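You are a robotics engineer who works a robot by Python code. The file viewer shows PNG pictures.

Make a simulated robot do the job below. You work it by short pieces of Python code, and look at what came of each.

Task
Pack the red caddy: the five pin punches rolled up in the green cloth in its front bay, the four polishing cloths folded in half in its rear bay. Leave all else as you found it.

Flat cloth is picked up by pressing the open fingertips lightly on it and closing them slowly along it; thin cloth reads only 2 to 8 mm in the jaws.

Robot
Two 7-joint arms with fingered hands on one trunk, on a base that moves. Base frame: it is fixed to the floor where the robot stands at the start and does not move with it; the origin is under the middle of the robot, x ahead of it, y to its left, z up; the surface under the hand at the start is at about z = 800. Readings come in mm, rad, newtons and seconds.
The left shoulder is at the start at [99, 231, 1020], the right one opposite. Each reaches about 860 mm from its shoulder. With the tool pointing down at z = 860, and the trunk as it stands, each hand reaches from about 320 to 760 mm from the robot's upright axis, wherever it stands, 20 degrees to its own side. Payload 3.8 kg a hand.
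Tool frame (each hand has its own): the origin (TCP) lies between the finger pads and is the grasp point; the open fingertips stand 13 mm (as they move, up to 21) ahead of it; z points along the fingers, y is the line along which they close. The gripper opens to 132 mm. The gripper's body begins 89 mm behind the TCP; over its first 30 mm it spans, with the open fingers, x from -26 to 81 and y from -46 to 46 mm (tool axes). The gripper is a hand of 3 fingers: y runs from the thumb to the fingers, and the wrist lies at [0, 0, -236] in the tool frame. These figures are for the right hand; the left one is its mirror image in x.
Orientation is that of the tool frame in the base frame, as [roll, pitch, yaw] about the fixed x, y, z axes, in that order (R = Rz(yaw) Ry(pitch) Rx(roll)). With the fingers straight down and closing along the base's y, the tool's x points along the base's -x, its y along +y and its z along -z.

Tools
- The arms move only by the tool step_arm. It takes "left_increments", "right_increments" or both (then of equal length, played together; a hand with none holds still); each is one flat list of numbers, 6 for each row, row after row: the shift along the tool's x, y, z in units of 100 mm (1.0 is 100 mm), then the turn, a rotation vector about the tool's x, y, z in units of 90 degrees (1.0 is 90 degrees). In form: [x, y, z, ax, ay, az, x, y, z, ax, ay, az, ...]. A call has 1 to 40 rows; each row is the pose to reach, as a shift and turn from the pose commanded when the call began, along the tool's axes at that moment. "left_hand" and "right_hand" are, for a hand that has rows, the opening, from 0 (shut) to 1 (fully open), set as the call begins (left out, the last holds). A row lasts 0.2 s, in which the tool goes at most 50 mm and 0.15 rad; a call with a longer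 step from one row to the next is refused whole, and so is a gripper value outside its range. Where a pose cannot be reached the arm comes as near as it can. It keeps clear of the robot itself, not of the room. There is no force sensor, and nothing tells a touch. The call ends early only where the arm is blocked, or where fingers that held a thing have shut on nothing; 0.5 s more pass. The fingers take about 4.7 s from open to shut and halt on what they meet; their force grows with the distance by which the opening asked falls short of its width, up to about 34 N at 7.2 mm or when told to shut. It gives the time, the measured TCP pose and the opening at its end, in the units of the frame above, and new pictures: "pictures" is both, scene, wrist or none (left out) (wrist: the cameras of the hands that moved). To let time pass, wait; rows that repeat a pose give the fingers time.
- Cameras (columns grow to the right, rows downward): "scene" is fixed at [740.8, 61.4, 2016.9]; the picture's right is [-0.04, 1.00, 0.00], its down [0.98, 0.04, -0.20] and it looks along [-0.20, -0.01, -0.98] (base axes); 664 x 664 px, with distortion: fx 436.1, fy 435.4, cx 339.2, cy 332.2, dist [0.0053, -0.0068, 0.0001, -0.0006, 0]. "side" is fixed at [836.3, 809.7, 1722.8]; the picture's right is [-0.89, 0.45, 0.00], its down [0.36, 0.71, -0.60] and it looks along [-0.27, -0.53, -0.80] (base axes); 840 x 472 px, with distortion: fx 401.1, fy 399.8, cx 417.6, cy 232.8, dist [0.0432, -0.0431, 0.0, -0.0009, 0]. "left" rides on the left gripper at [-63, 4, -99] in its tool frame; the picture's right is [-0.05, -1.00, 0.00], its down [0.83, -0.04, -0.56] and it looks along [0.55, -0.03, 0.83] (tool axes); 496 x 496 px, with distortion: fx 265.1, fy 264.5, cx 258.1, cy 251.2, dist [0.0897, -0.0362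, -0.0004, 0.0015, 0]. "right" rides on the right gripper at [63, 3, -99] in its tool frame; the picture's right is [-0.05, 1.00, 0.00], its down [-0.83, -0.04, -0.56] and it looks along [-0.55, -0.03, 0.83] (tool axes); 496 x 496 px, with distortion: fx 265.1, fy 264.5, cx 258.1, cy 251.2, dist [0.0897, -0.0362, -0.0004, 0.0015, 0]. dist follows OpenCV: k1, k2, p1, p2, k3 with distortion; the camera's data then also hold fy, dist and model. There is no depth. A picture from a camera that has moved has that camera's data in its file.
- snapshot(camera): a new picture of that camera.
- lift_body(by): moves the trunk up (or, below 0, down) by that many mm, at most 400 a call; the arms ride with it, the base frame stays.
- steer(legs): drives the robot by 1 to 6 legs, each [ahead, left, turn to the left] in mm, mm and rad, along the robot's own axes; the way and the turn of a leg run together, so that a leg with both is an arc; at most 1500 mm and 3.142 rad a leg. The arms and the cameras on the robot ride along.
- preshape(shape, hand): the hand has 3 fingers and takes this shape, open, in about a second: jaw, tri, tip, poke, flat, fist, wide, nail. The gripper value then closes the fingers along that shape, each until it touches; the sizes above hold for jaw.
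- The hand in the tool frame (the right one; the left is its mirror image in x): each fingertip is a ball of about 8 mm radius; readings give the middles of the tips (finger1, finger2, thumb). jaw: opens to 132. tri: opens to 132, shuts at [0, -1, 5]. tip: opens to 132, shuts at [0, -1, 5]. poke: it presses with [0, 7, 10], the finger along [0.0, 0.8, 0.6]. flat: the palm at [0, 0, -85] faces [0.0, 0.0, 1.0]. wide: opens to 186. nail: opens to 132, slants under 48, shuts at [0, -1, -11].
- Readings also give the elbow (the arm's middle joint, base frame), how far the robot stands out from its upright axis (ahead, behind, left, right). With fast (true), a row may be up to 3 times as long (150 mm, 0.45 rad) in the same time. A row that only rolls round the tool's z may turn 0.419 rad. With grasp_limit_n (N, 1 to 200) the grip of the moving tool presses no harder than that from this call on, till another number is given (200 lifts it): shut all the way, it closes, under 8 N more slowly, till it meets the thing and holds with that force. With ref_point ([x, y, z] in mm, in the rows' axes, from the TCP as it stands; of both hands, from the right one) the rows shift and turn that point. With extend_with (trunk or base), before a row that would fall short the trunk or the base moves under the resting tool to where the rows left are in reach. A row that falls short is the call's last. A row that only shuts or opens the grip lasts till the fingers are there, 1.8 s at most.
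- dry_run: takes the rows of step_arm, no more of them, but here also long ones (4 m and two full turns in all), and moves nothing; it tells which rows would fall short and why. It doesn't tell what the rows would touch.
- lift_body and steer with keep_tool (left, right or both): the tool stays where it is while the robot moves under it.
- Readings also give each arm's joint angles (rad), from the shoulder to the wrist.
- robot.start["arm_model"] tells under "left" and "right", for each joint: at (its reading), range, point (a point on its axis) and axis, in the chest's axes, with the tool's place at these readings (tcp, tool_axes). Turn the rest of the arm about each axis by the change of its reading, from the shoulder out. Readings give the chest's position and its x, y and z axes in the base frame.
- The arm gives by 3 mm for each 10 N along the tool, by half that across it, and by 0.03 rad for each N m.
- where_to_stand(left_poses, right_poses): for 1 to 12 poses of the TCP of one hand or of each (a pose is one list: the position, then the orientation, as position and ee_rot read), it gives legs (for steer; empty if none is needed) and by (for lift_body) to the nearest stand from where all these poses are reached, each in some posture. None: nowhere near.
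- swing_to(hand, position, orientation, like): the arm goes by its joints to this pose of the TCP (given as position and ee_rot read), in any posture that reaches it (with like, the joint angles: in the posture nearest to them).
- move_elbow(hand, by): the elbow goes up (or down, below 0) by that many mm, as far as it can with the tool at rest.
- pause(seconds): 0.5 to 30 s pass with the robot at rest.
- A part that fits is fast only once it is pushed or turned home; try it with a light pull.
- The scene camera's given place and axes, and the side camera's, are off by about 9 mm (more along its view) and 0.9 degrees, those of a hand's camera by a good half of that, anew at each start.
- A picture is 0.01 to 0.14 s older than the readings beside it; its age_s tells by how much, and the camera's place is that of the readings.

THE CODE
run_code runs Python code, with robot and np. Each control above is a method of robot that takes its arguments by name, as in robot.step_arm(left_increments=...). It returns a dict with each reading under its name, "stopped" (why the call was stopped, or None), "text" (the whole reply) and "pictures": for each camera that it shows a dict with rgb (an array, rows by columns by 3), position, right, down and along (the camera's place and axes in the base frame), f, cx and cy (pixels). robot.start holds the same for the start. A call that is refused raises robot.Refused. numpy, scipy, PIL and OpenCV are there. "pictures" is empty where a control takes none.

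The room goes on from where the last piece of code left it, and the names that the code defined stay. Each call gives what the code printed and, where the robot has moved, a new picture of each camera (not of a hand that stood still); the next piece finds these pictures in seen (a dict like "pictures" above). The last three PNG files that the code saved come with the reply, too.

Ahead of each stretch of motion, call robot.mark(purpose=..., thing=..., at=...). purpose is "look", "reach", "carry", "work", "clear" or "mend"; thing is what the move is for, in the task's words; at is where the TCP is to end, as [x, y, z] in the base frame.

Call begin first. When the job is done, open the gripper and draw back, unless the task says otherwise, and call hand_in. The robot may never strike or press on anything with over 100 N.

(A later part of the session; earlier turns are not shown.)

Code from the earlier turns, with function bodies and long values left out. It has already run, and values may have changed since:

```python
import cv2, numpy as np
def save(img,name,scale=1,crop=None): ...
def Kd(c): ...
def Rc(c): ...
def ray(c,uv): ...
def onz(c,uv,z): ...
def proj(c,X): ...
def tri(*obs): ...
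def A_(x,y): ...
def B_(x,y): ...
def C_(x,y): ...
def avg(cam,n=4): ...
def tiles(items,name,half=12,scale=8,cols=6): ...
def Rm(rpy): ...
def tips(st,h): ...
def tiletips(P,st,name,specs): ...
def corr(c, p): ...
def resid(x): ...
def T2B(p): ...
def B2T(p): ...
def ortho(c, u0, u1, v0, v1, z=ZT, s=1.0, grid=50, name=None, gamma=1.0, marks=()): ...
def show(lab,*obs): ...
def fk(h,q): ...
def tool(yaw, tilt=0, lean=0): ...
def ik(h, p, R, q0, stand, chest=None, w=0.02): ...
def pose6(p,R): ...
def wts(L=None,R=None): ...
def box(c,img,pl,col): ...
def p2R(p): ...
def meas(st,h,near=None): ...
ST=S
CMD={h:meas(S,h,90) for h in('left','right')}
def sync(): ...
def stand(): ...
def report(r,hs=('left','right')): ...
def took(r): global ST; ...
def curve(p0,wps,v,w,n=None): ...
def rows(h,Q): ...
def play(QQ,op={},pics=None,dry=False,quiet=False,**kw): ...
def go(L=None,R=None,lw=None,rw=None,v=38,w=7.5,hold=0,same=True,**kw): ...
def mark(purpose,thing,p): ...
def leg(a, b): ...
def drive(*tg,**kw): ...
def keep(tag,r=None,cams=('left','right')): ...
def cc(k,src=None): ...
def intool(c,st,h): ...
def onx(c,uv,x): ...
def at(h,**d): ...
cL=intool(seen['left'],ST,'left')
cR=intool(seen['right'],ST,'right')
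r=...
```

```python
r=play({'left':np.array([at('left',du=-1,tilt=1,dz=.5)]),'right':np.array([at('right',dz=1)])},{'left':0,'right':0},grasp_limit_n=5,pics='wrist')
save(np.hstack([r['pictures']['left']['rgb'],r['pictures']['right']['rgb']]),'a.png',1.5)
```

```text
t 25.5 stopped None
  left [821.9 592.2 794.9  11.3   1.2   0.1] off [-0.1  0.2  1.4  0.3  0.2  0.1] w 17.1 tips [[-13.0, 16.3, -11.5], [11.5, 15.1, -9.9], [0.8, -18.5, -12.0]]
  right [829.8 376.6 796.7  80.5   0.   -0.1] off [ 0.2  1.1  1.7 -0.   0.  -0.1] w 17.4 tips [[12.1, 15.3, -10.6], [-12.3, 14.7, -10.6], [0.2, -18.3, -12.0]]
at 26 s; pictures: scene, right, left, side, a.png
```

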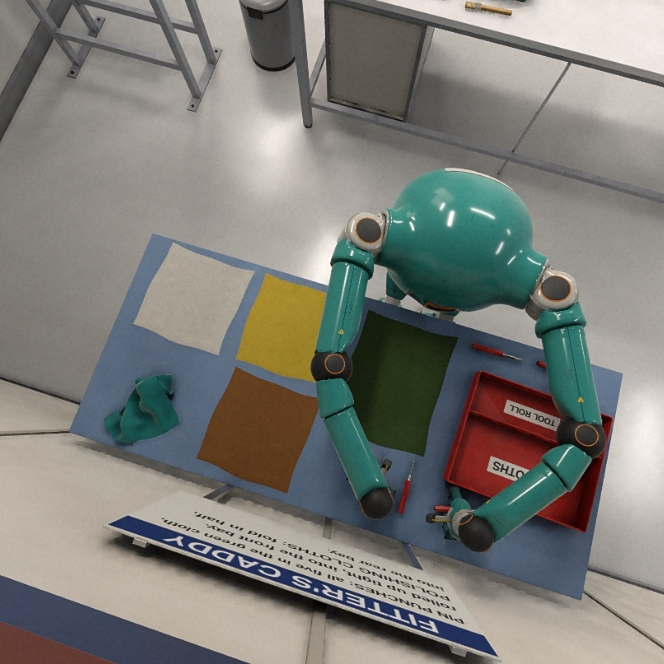

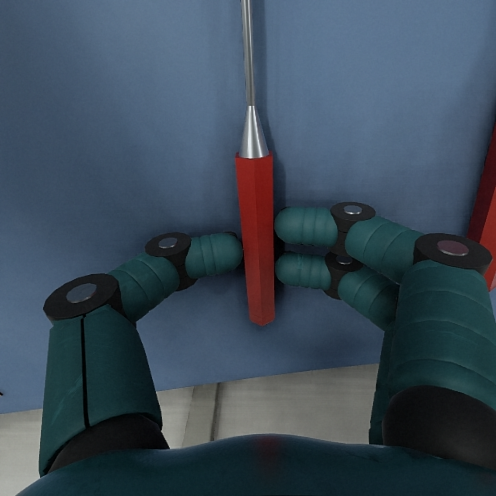

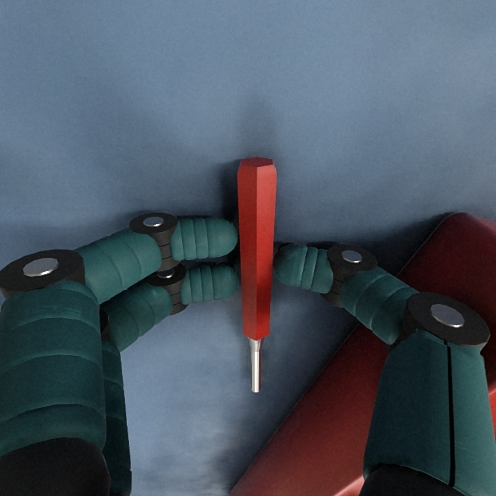

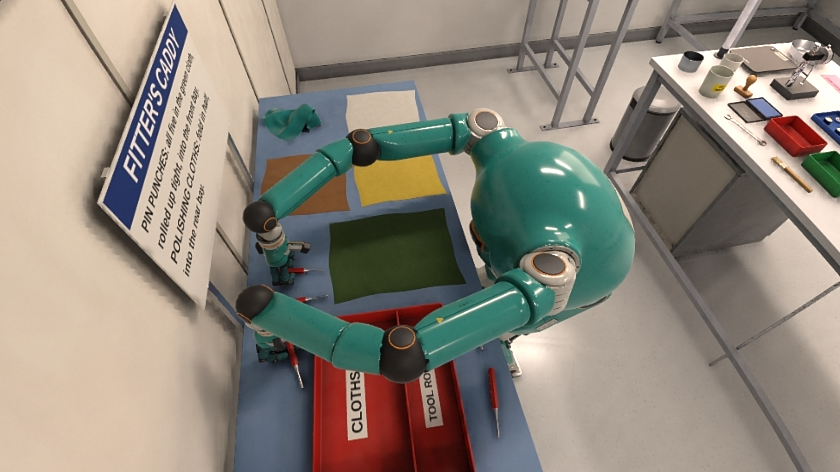

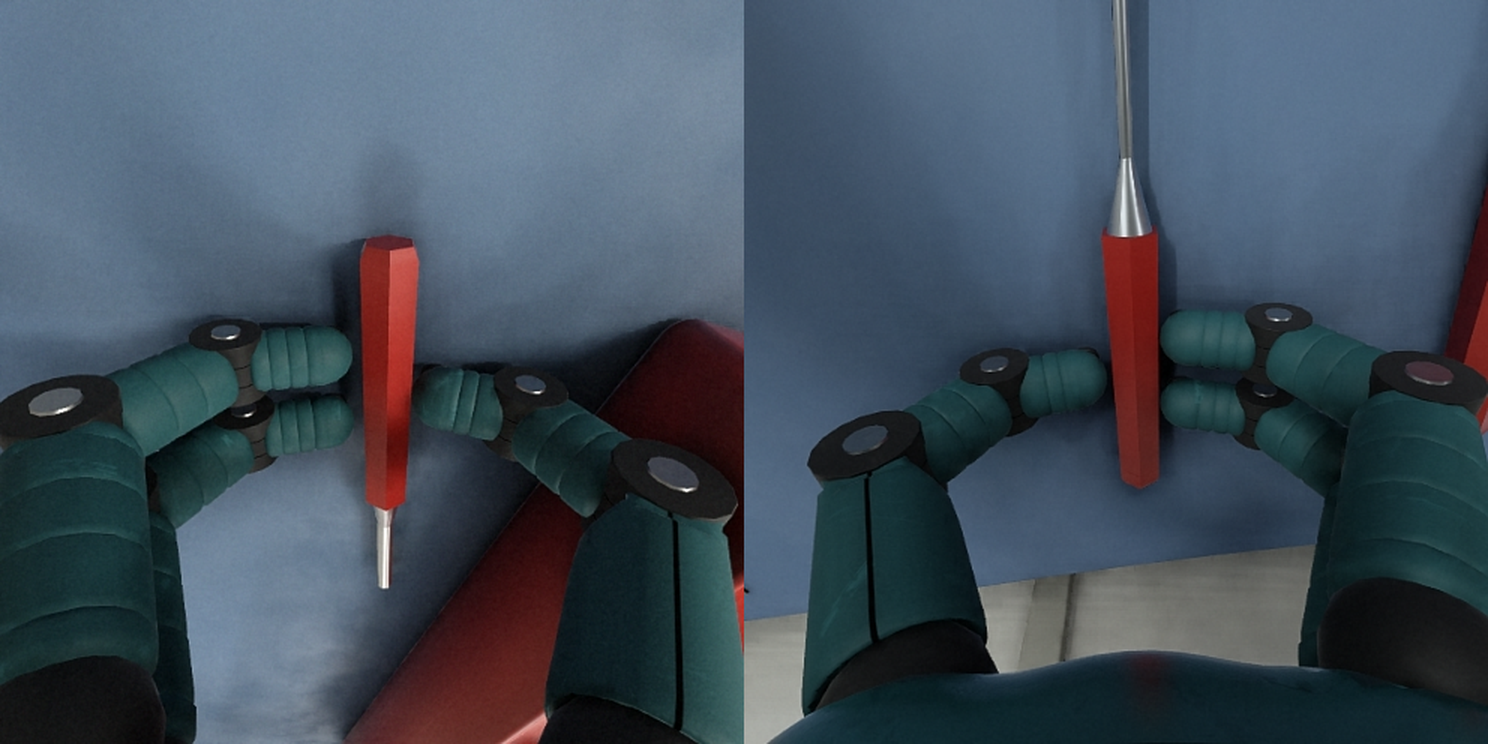

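```python
keep('nailshut')
mark('carry','pin punches',(596,345,803))
zs=[0,1,3,7,14,22,30,38,46]
r=play({'left':np.array([at('left',dz=z,du=z*.1) for z in zs]),'right':np.array([at('right',dz=z) for z in zs])})
```

```text
t 27.9 stopped None
  left [826.8 593.2 839.1  11.3   1.2   0.2] off [ 0.2  1.2 -0.4  0.3  0.2  0.2] w 7.8 tips [[-11.6, 10.5, -12.3], [11.8, 11.4, -11.1], [-0.2, -14.5, -11.9]]
  right [829.3 375.7 841.3  80.5   0.1  -0.1] off [-0.3  0.2  0.3 -0.   0.1 -0.1] w 7.1 tips [[12.3, 10.3, -11.2], [-12.0, 10.5, -10.9], [-0.1, -15.4, -11.8]]
at 28 s; pictures: scene, right, left, side
```

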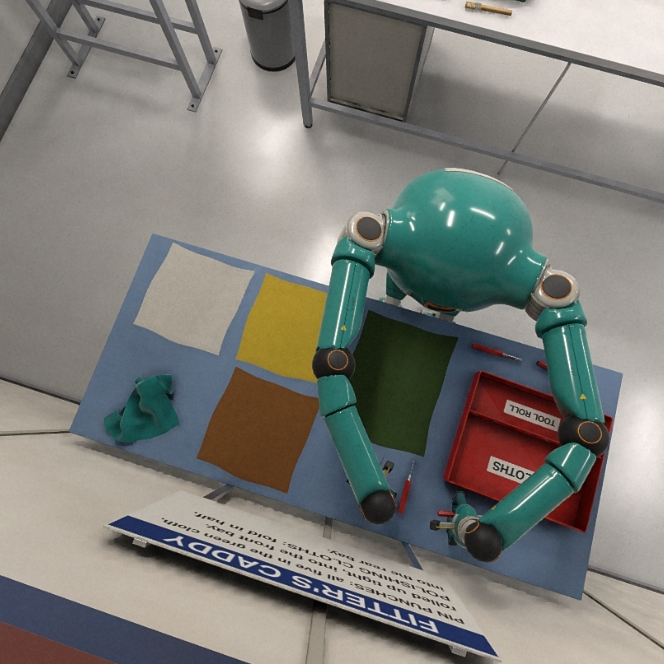

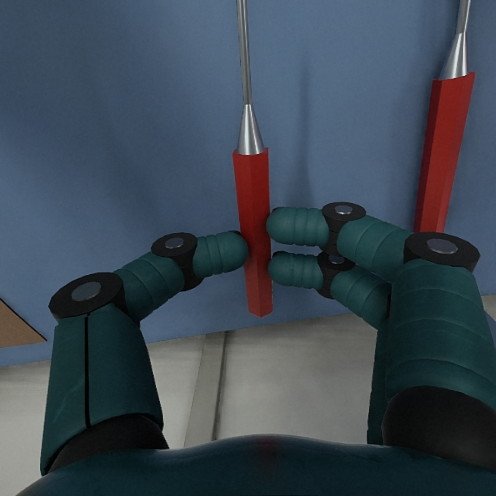

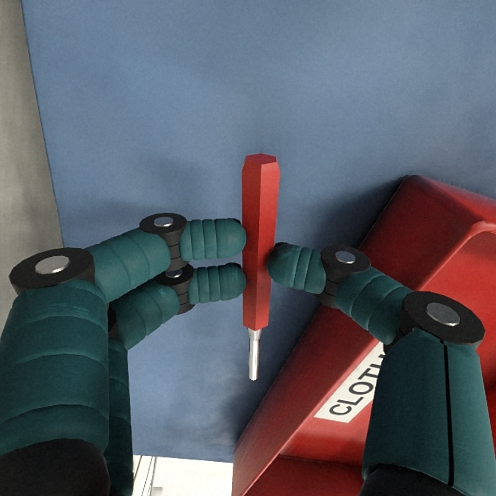

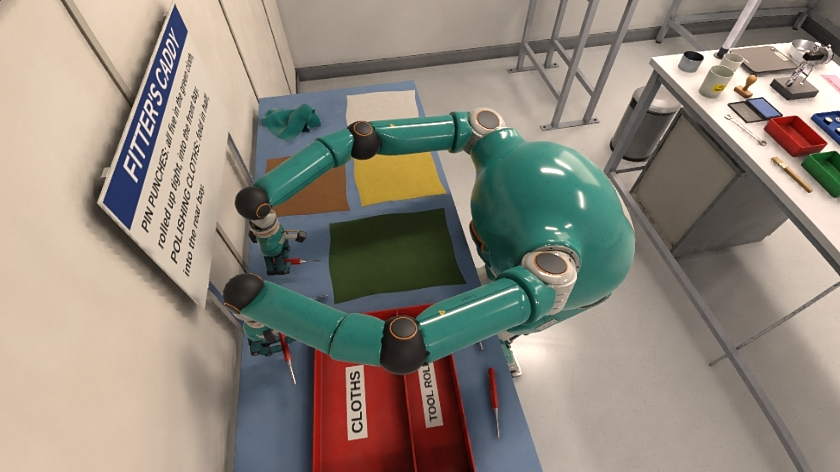

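```python
keep('held35')
mark('carry','pin punches',(615,340,801))
r=go(R=[(740,360,858,45),(622,341,832,2),(615,340,801,0)],v=26,w=6.5)
```

```text
t 31.4 stopped None
  right [614.8 340.5 801.5   0.1   0.2  -0.1] off [-0.2  0.5  0.5  0.1  0.2 -0.1] w 7.4 tips [[11.9, 12.0, -11.6], [-12.0, 10.5, -10.9], [-0.6, -13.8, -12.0]]
at 31 s; pictures: scene, right, side
```

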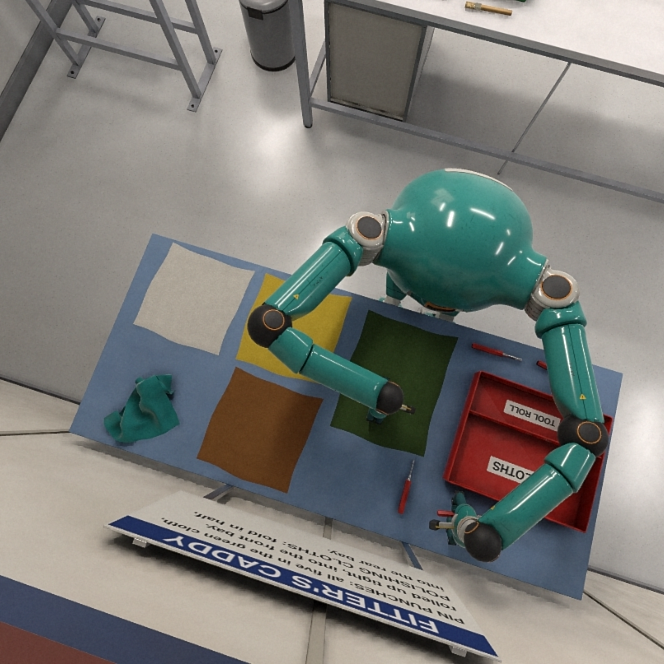

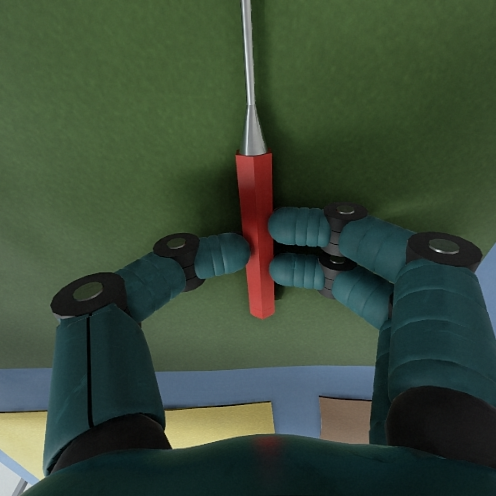

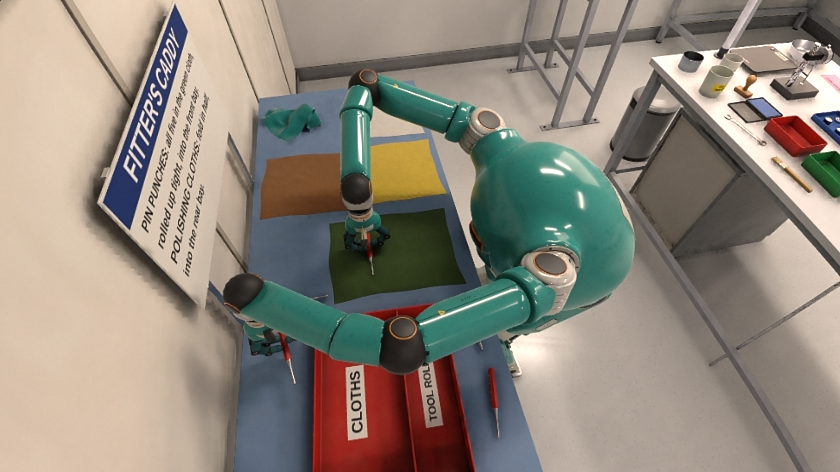

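```python
mark('clear','pin punches',(600,130,900))
r=play({'right':np.array([at('right',dz=.5)]*2)},{'right':21},pics='wrist')
im1=r['pictures']['right']['rgb']
QR=curve(CMD['right'],[(615,338,830,0),(610,280,875,30),(590,130,900,180)],30,8)
QL=curve(CMD['left'],[(828,560,865,9,0),(790,460,872,6),(650,345,850,1),(629,334,835,0)],24,7)
print(len(QR),len(QL))
n=max(len(QR),len(QL)); QL=np.vstack([[CMD['left']]*(n-len(QL)),QL]) if n>len(QL) else QL
print(np.linalg.norm(QL[:len(QR),:3]-QR[:,:3],axis=1).round())
mark('carry','pin punches',(629,334,815))
r=play({'left':QL,'right':QR})
save(im1,'a.png',1.5)
```

```text
t 32.8 stopped None
  right [614.8 340.5 801.5   0.1   0.2  -0.2] off [-0.2  0.5 -0.   0.1  0.2 -0.2] w 19.8 tips [[12.1, 19.6, -11.6], [-11.8, 17.8, -9.9], [0.0, -20.3, -11.6]]
32 17
[331. 331. 334. 344. 358. 372. 382. 390. 398. 406. 414. 422. 430. 438. 445. 444. 438. 430. 416. 396. 376. 357. 340. 319. 298. 278. 259. 243. 232. 224. 219.
 218.]
t 39.7 stopped None
  left [629.1 334.2 834.8   0.1   0.2  -0. ] off [ 0.1  0.2 -0.2  0.1  0.2 -0. ] w 7.1 tips [[-12.0, 10.6, -11.1], [11.8, 11.4, -11.1], [-0.2, -14.5, -11.9]]
  right [590.5 130.7 899.9 180.2  -0.1  -0.2] off [ 0.5  0.7 -0.1  0.2 -0.1 -0.2] w 19.8 tips [[12.1, 19.6, -11.6], [-11.8, 17.8, -9.9], [0.0, -20.3, -11.6]]
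at 40 s; pictures: scene, right, left, side, a.png
```

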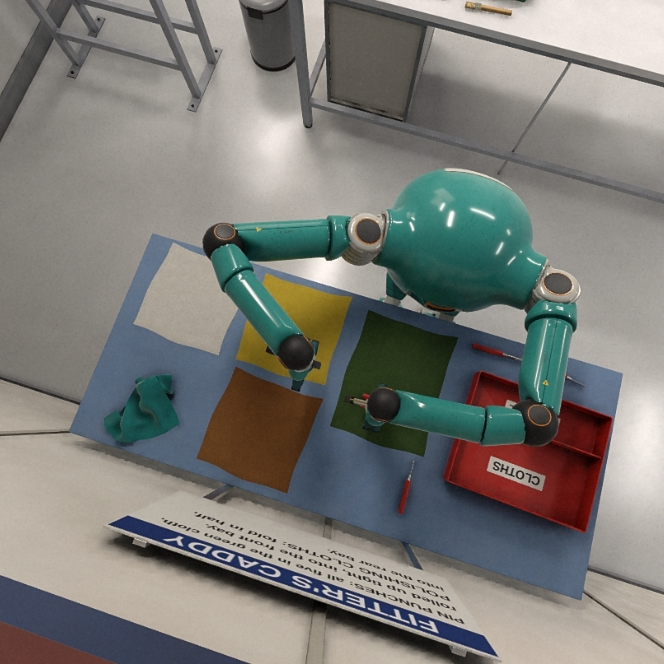

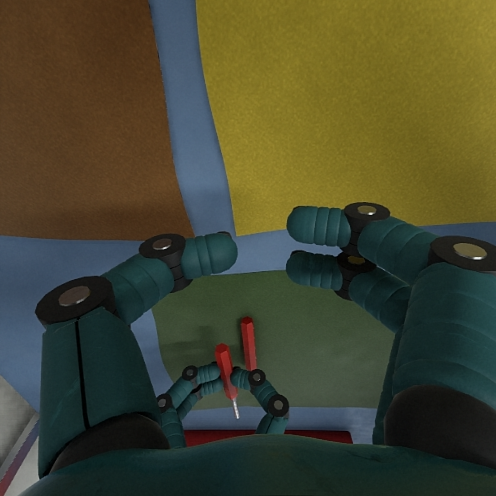

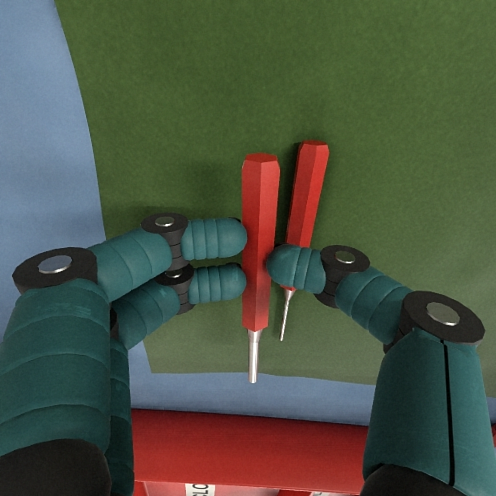

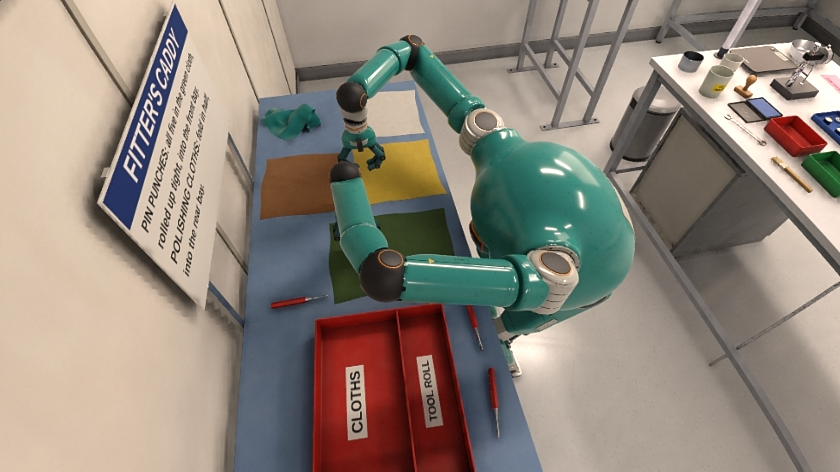

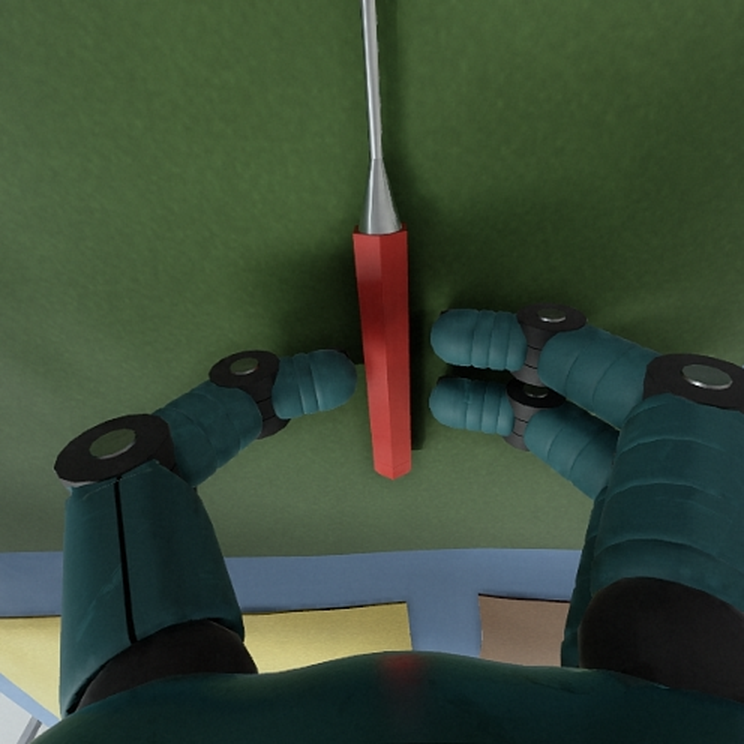

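```python
keep('over3')
def ot(c,uv,z): return B2T(onz(c,uv,z)).round(1)
c=seen['left']
print('lying',ot(c,(314,146),807),ot(c,(289,289),807),ot(c,(282,339),807))
print('held',ot(c,(261,160),850),ot(c,(254,328),850),ot(c,(253,381),850))
print('held',ot(c,(261,160),847),ot(c,(254,328),847),ot(c,(253,381),847))
ortho(c,560,740,220,520,z=807,s=4,grid=10,name='a.png')
```

```text
lying [606.8 298.3 807. ] [607.4 384.3 807. ] [606.8 432.7 807. ]
held [631.3 294.2 850. ] [629.8 371.2 850. ] [628.3 414.  850. ]
held [631.2 295.  847. ] [629.6 374.8 847. ] [628.1 419.1 847. ]
at 40 s; pictures: a.png
```

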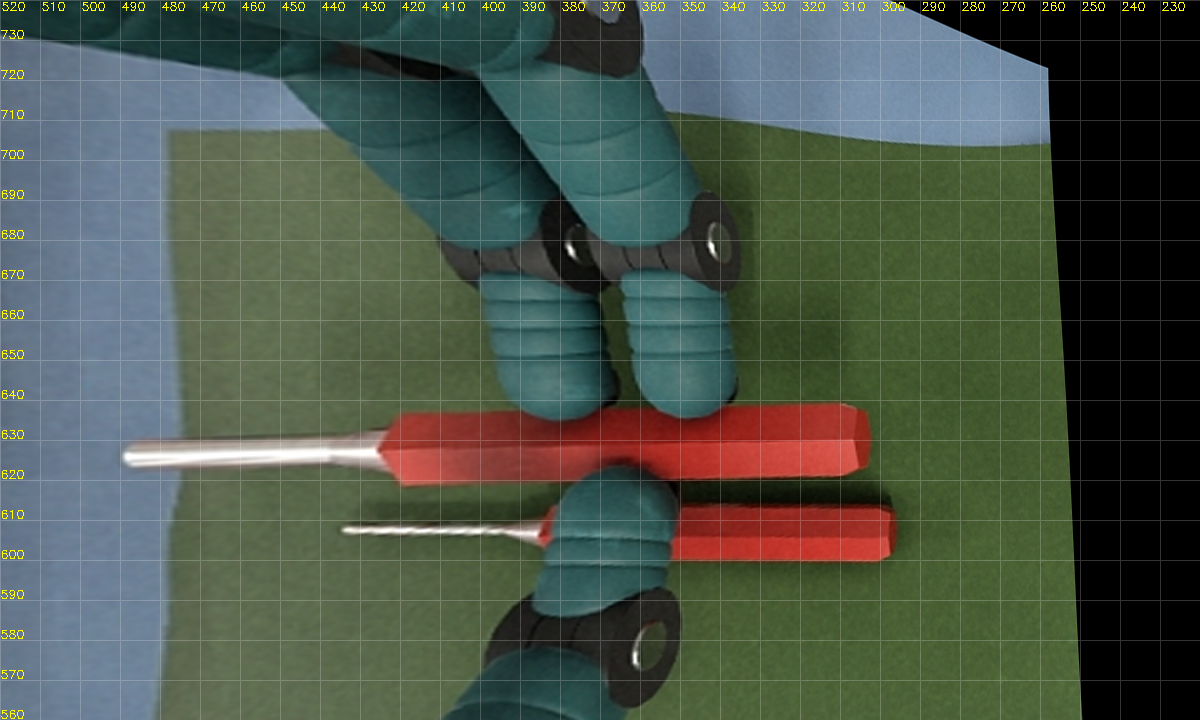

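```python
r=go([(620.5,336.5,820,-1.3),(620,336.5,809,-1.3)],v=10,pics='wrist')
im0=r['pictures']['left']['rgb']
save(im0,'a.png',1.5)
```

```text
t 41.0 stopped None
  left [620.3 336.9 809.6  -1.2   0.1  -0.2] off [ 0.3  0.4  0.6  0.1  0.1 -0.2] w 6.2 tips [[-11.8, 10.0, -11.5], [12.1, 10.3, -11.0], [-0.2, -14.0, -11.1]]
at 41 s; pictures: scene, left, side, a.png
```

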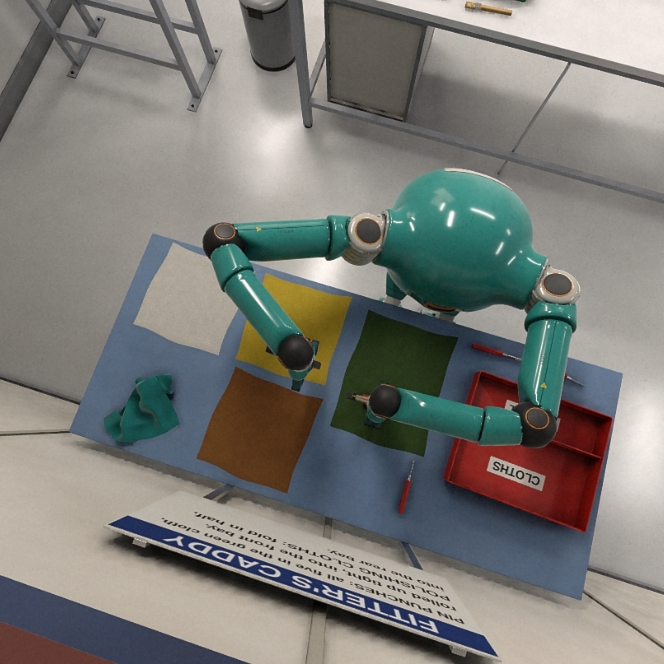

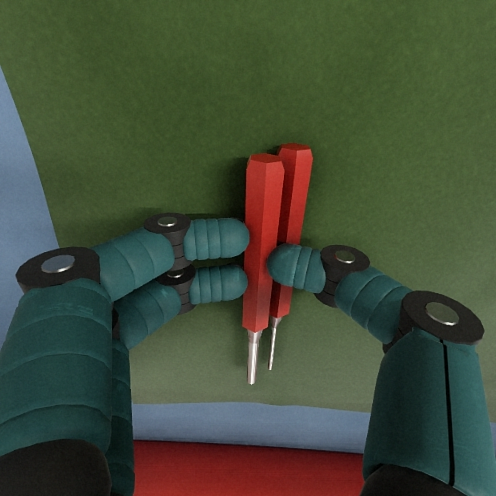

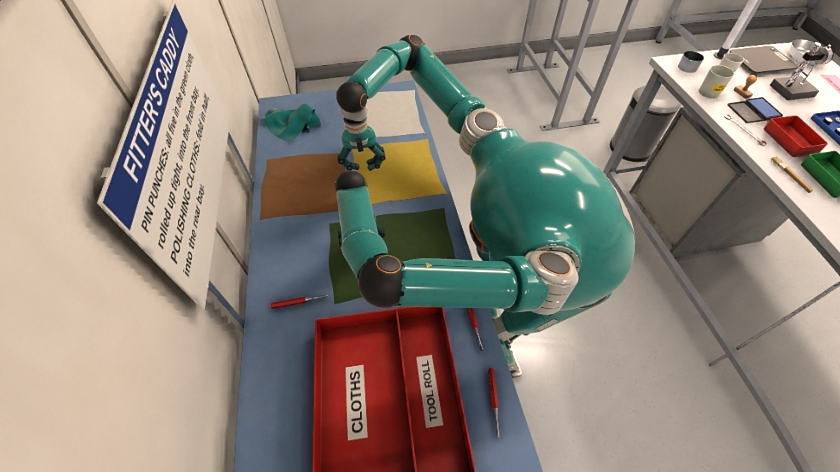

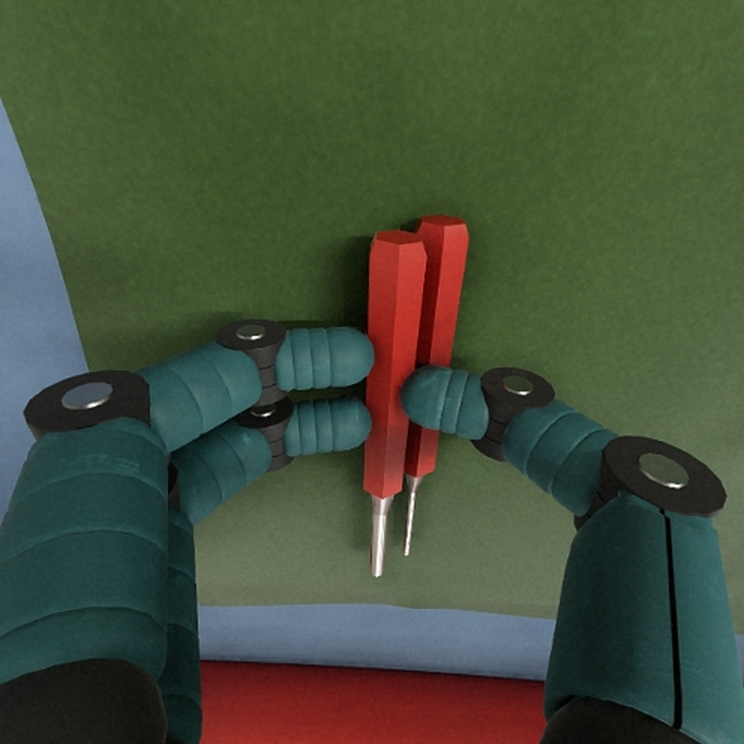

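```python
mark('clear','pin punches',(621,336,830))
r=play({'left':np.array([at('left',du=1.2,dz=1.5)]*3)},{'left':27},pics='wrist')
save(r['pictures']['left']['rgb'],'a.png',1.5)
mark('reach','pin punches',(829,473,795))
r=go([(624,338,838,0),(730,410,862,48),(829,473,835,90)],v=30,w=7.5)
```

```text
t 42.2 stopped None
  left [621.2 337.1 810.5  -1.1   0.1  -0.1] off [ 0.   0.6  0.   0.2  0.1 -0.1] w 22.6 tips [[-11.9, 20.9, -11.2], [12.1, 21.1, -11.5], [0.0, -23.1, -11.9]]
t 46.3 stopped None
  left [829.  473.  835.3  89.9   0.1  -0.3] off [ 0.  -0.   0.3 -0.1  0.1 -0.3] w 25.4 tips [[-11.9, 20.9, -11.2], [12.1, 21.1, -11.5], [0.0, -23.1, -11.9]]
at 46 s; pictures: scene, left, side, a.png
```

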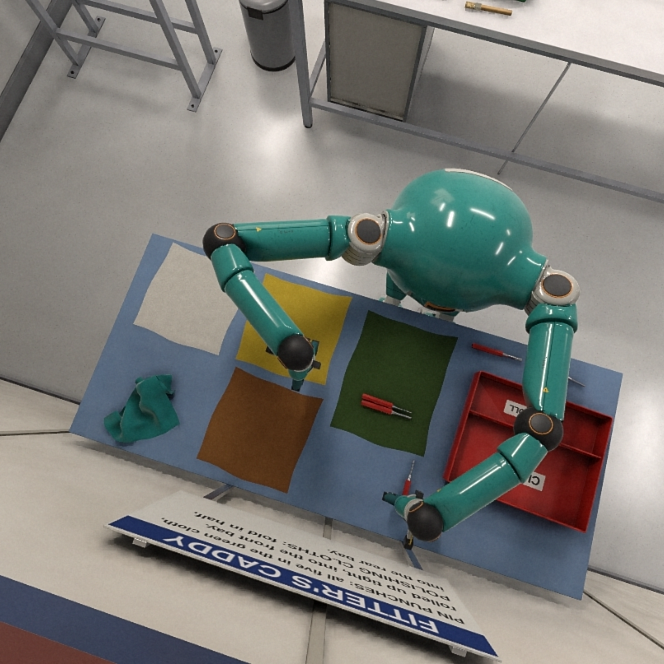

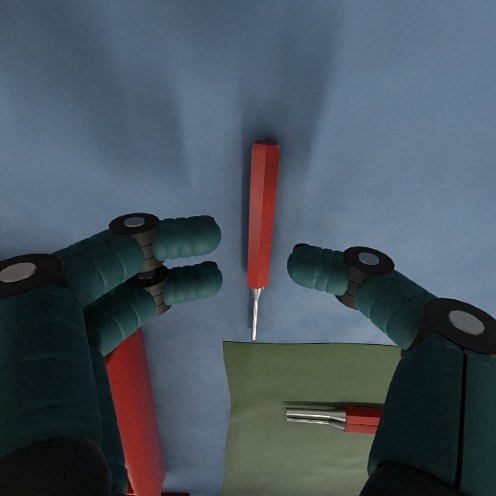

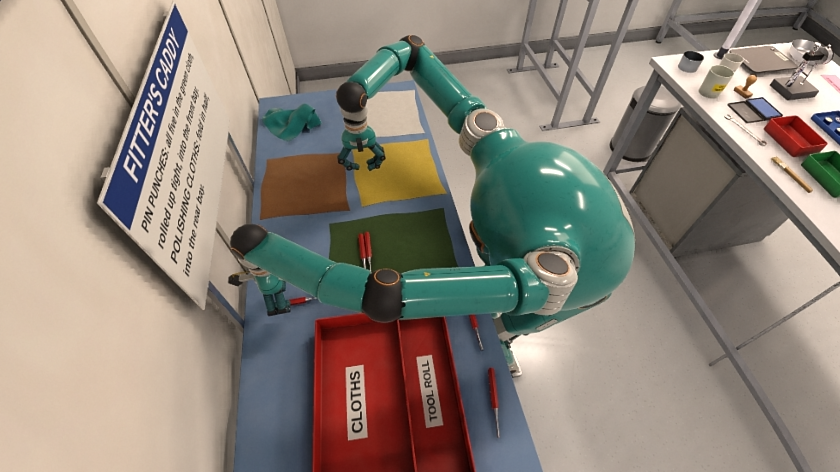

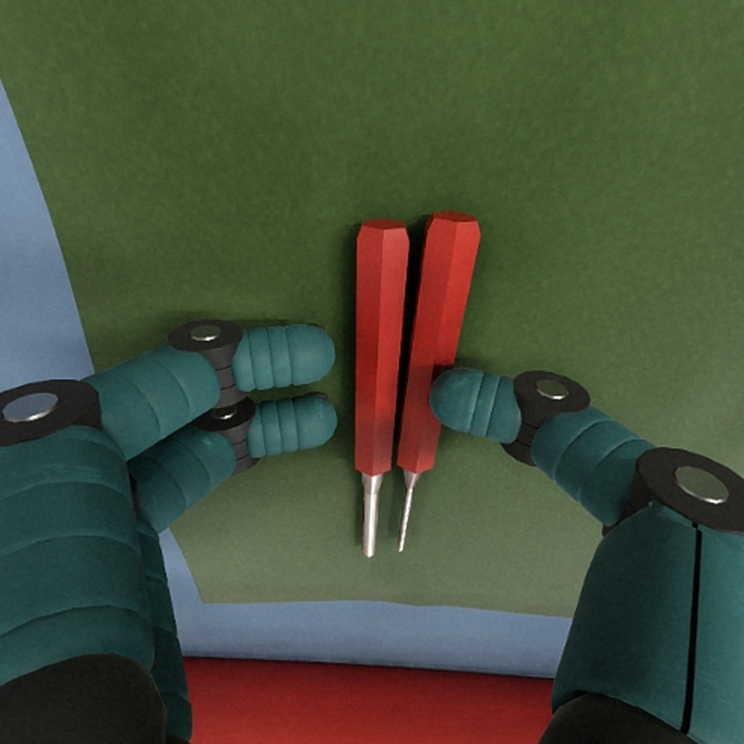

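```python
keep('pre4')
c=seen['left']
b=ot(c,(265,146),806); e=ot(c,(258,288),806); print(b,e,ot(c,(253,340),806))
def graspat(b,e,h='left',d=41):
    a=(e-b)[:2]; a/=np.linalg.norm(a); g=b[:2]+a*d
    yaw=np.degrees(np.arctan2(a[1],a[0]))-90; yaw=CMD[h][3]+(yaw-CMD[h][3]+90)%180-90
    y=np.array([np.cos(np.radians(yaw)),np.sin(np.radians(yaw))])
    g=g-y*(2.5 if h=='left' else 1.5)
    return g[0],g[1],yaw
def pick(g,z=792.5,h='left'):
    k='L' if h=='left' else 'R'
    r=go(**{k:[(g[0],g[1],812,g[2]),(g[0],g[1],z,g[2])]},v=11)
    off=meas(r,h)[2]-z
    if off<0.9:
        r=play({h:np.array([at(h,dz=-1.5),at(h,dz=-2.5)])})
    zc=meas(r,h)[2]
    r=play({h:np.array([at(h,z=zc-1.5)]*2)},{h:0},grasp_limit_n=5)
    return r
def lift(h='left'):
    return play({h:np.array([at(h,dz=z) for z in [1,3,7,14,22,30,38]])})
g=graspat(b,e); print(g)
r=pick(g)
mark('carry','pin punches',(592,337,810))
r=lift()
```

```text
[864.1 472.3 806. ] [777.9 471.2 806. ] [726.8 472.4 806. ]
(np.float64(823.1352378422034), np.float64(469.27704426841046), np.float64(90.7311129548196))
t 47.7 stopped None
  left [823.3 469.7 794.1  90.8   0.1  -0.3] off [ 0.2  0.4  1.6  0.1  0.1 -0.3] w 25.7 tips [[-11.9, 20.9, -11.2], [12.1, 21.1, -11.5], [0.0, -23.1, -11.9]]
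t 49.2 stopped None
  left [823.1 469.6 793.8  90.8   0.1  -0.3] off [-0.   0.4  1.2  0.1  0.1 -0.3] w 11.2 tips [[-12.4, 11.4, -10.7], [11.7, 12.5, -12.1], [-0.3, -16.2, -11.9]]
t 51.0 stopped None
  left [823.5 470.1 831.2  90.8   0.2  -0.3] off [ 0.4  0.8  0.6  0.1  0.2 -0.3] w 7.1 tips [[-12.7, 10.7, -10.8], [12.0, 10.8, -11.7], [0.3, -15.1, -12.2]]
at 51 s; pictures: scene, left, side
```

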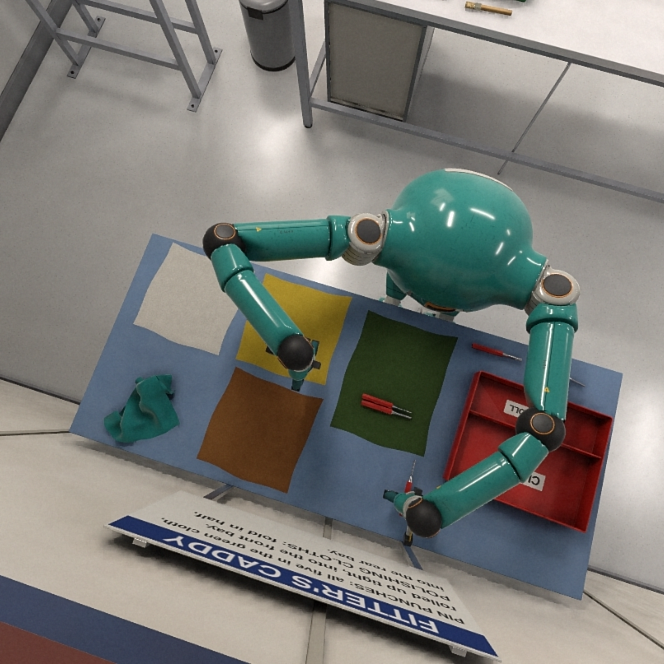

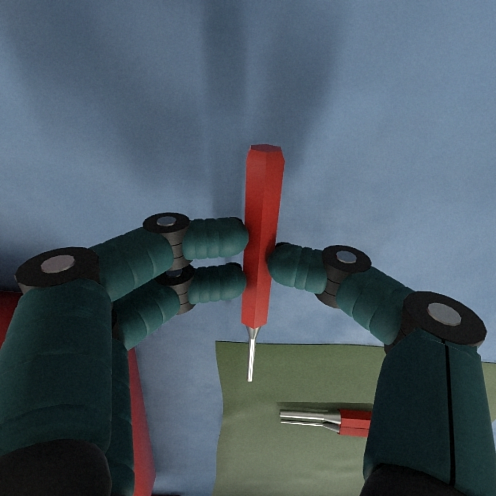

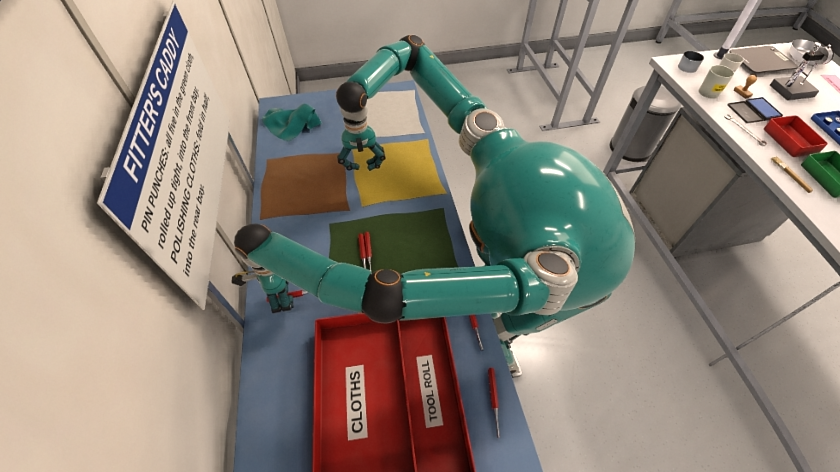

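```python
r=go([(730,410,856,48),(602,343,842,2),(592,339,824,-1)],v=28,w=7)
c=r['pictures'].get('left') or robot.snapshot(camera='left')['pictures']['left']
save(c['rgb'],'a.png',2)
```

```text
t 54.7 stopped None
  left [592.1 339.5 824.3  -0.8  -0.1  -0.2] off [ 0.1  0.5  0.3  0.2 -0.1 -0.2] w 6.8 tips [[-12.7, 10.7, -10.8], [12.0, 10.8, -11.7], [-0.5, -14.0, -11.7]]
at 55 s; pictures: scene, left, side, a.png
```

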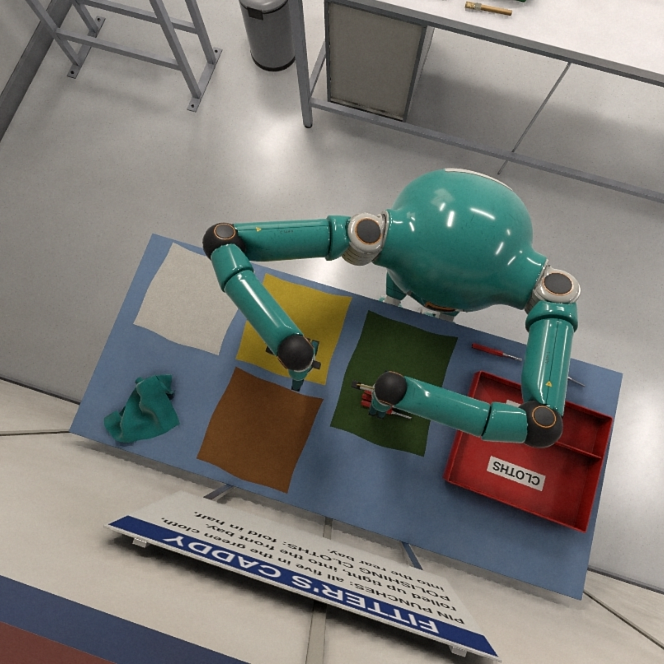

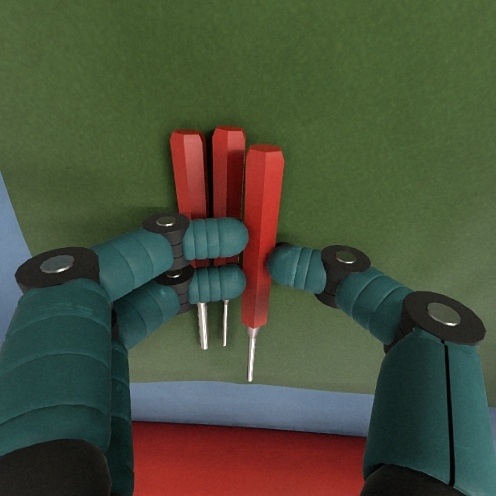

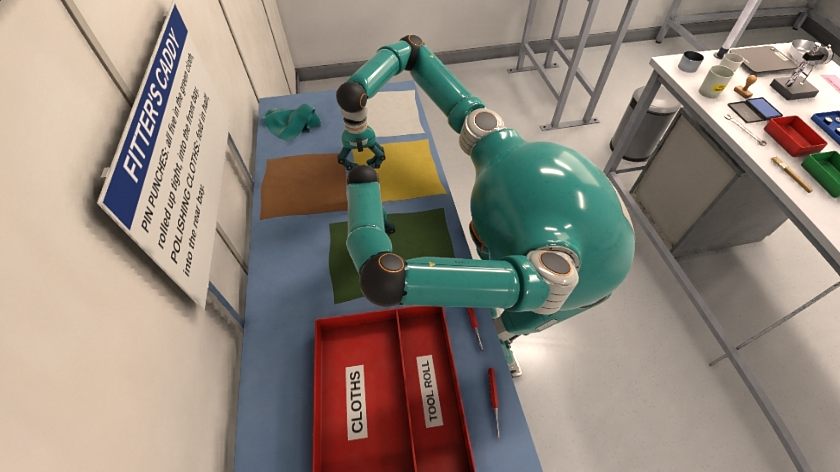

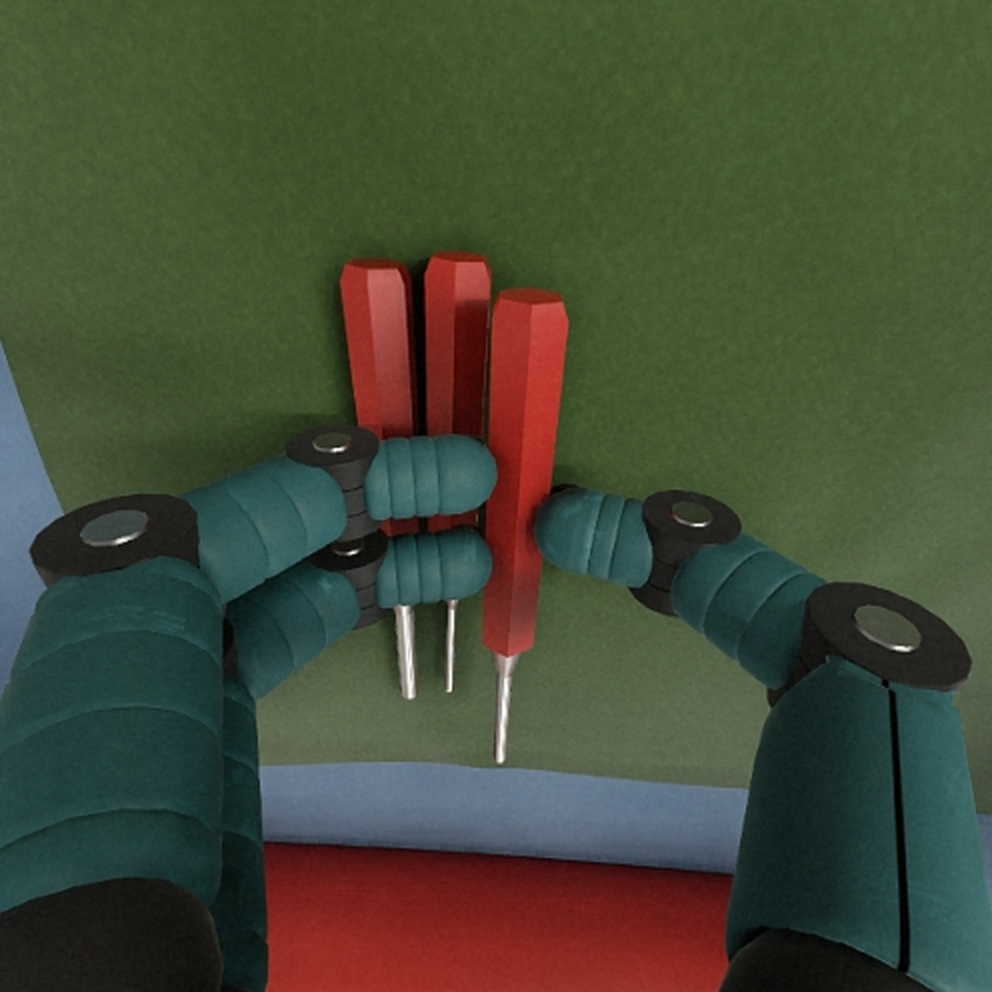

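```python
keep('over4'); c=seen['left']
print('mid',ot(c,(229,131),807),ot(c,(224,345),807)); print('far',ot(c,(187,134),807),ot(c,(204,348),807))
print('held',ot(c,(265,149),835),ot(c,(253,327),835),ot(c,(250,380),835))
```

```text
mid [606.3 297.6 807. ] [612.5 432.1 807. ]
far [623.1 299.5 807. ] [626.2 435.6 807. ]
held [592.5 297.5 835. ] [593.8 380.8 835. ] [594.2 425.2 835. ]
at 55 s; pictures: none, as the robot has not moved
```

```python
r=go([(592.3,339.5,811,-2.5)],v=10)
mark('clear','pin punches',(600,430,885))
r=play({'left':np.array([at('left',dz=.5)]*3)},{'left':27},pics='wrist')
save(r['pictures']['left']['rgb'],'a.png',1.5)
r=go([(594,345,845,-2),(580,440,885,0)],v=30)
qL,qR=np.array(ST['left_joint angles']),np.array(ST['right_joint angles'])
for st in [(20,370),(45,370),(45,400)]:
  print(st)
  for lab,h,p,yaw in [('P1','left',(390,590,794),0),('P2','left',(391,773,794),-10),('pl','left',(610,340,820),0),('eL','left',(400,465,812),0),('eR','right',(400,275,812),180),('fL','left',(750,465,815),0),('fR','right',(750,275,815),180)]:
    q,e=ik(h,p,tool(yaw),qL if h=='left' else qR,st); print(' ',lab,h,yaw,round(e,1),q.round(2))
```

```text
t 55.7 stopped None
  left [592.6 339.9 810.7  -2.6  -0.1  -0.2] off [ 0.3  0.4 -0.3 -0.1 -0.1 -0.2] w 6.8 tips [[-12.7, 10.7, -10.8], [12.0, 10.8, -11.7], [-0.5, -14.0, -11.7]]
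t 57.5 stopped None
  left [592.6 339.5 811.3  -2.4  -0.1  -0.2] off [ 0.3  0.  -0.2  0.1 -0.1 -0.2] w 25.7 tips [[-11.9, 21.9, -10.5], [11.8, 22.0, -9.3], [0.6, -22.9, -11.4]]
t 59.3 stopped None
  left [580.5 440.3 885.4  -0.2   0.1  -0.2] off [ 0.5  0.3  0.4 -0.2  0.1 -0.2] w 25.7 tips [[-11.9, 21.9, -10.5], [11.8, 22.0, -9.3], [0.6, -22.9, -11.4]]
(20, 370)
  P1 left 0 0.0 [ 2.25  1.57 -1.63  2.45 -1.43  1.34 -1.8 ]
  P2 left -10 0.0 [ 2.21  2.09 -1.74  2.27 -1.43  1.38 -2.7 ]
  pl left 0 0.0 [ 2.32  0.55 -1.57  1.14 -1.29  1.48 -2.07]
  eL left 0 0.0 [ 2.34  1.11 -1.56  2.29 -1.36  1.34 -1.5 ]
  eR right 180 0.0 [ 2.17  1.1  -1.37  2.29  1.74 -1.47 -1.47]
  fL left 0 11.8 [ 2.23  0.36 -1.55  0.19 -1.33  1.57 -2.83]
  fR right 180 11.7 [ 2.22  0.36 -1.49  0.19  1.75 -1.57 -2.83]
(45, 370)
  P1 left 0 8.7 [ 1.26  1.22 -0.39  2.46 -1.48  1.96 -1.7 ]
  P2 left -10 0.0 [ 2.21  2.17 -1.74  2.35 -1.44  1.38 -2.7 ]
  pl left 0 0.0 [ 2.33  0.59 -1.57  1.29 -1.29  1.46 -1.98]
  eL left 0 0.0 [ 2.35  1.11 -1.55  2.37 -1.36  1.34 -1.41]
  eR right 180 0.0 [ 2.18  1.1  -1.36  2.38  1.74 -1.46 -1.39]
  fL left 0 0.0 [ 2.24  0.48 -1.58  0.47 -1.29  1.57 -2.68]
  fR right 180 0.0 [ 2.21  0.48 -1.46  0.47  1.73 -1.6  -2.67]
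(45, 400)
  P1 left 0 7.5 [ 1.38  1.14 -0.52  2.46 -1.5   1.96 -1.59]
  P2 left -10 0.0 [ 2.22  2.11 -1.72  2.41 -1.44  1.38 -2.57]
  pl left 0 0.0 [ 2.34  0.5  -1.56  1.19 -1.28  1.47 -1.98]
  eL left 0 0.0 [ 2.36  1.   -1.54  2.32 -1.36  1.33 -1.36]
  eR right 180 0.0 [ 2.15  1.21 -1.35  2.42  1.75 -1.46 -1.46]
  fL left 0 0.9 [ 2.25  0.3  -1.57  0.19 -1.31  1.61 -2.77]
  fR right 180 0.0 [ 2.19  0.58 -1.46  0.59  1.73 -1.59 -2.66]
at 59 s; pictures: scene, left, side, a.png
```

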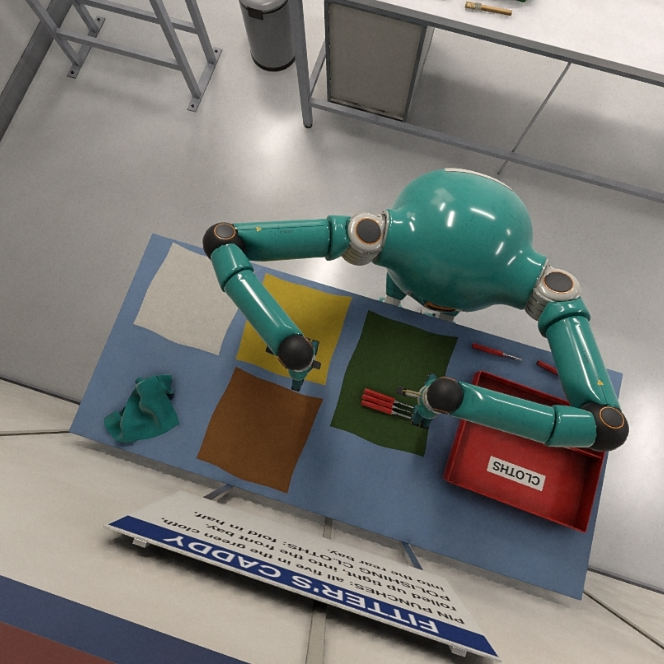

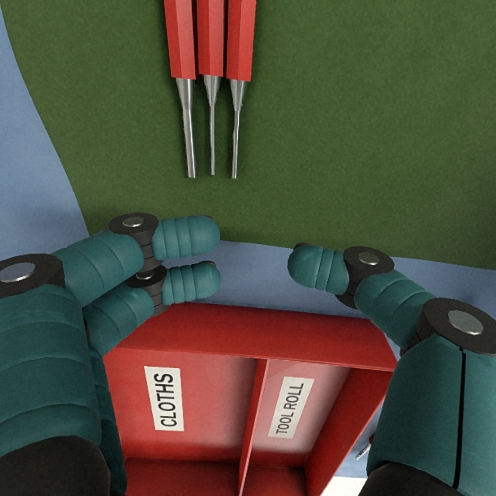

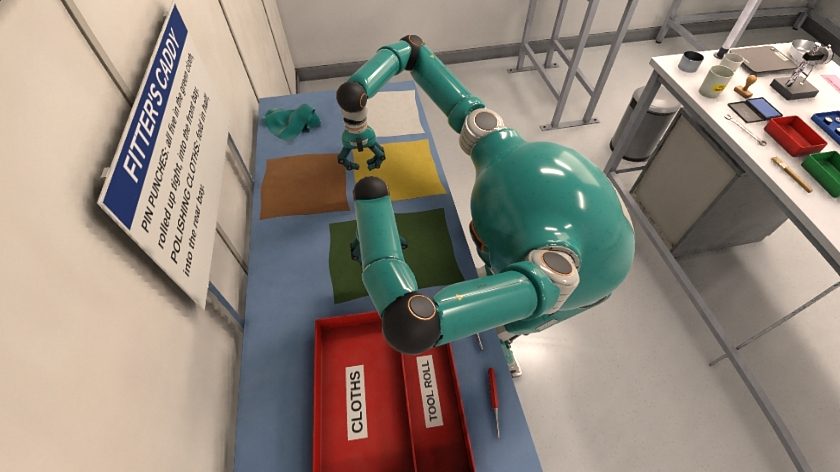

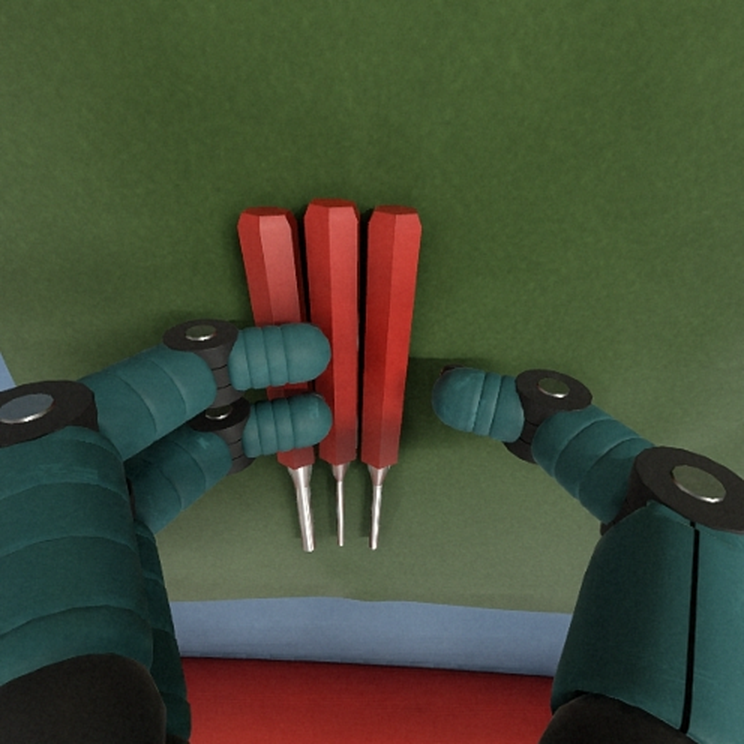

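```python
mark('reach','pin punches',(389,589,795))
r=drive((24,372,0))
r=go([(400,520,885,0),(387,586,862,0),(386,589,842,0)],v=28)
print(r['left_joint angles'])
```

```text
stand [ 24.9 369.1  -0.1]
t 61.0 stopped None
  left [438.9 399.9 885.8   0.8   0.1  -0. ] off [0. 0. 0. 0. 0. 0.] w 25.7 tips [[-11.9, 21.9, -10.5], [11.8, 22.0, -9.3], [0.6, -22.9, -11.4]]
  right [453.5  90.2 900.2 180.9   0.   -0.1] off [0. 0. 0. 0. 0. 0.] w 19.8 tips [[12.1, 19.6, -11.6], [-11.8, 17.8, -9.9], [0.0, -20.3, -11.6]]
t 63.3 stopped None
  left [385.5 589.  841.6   0.4  -0.1  -0.2] off [-0.5  0.  -0.4  0.4 -0.1 -0.2] w 25.7 tips [[-11.9, 21.9, -10.5], [11.8, 22.0, -9.3], [0.6, -22.9, -11.4]]
[2.281, 1.607, -1.475, 2.452, -1.281, 1.449, -1.813]
at 63 s; pictures: scene, right, left, side
```

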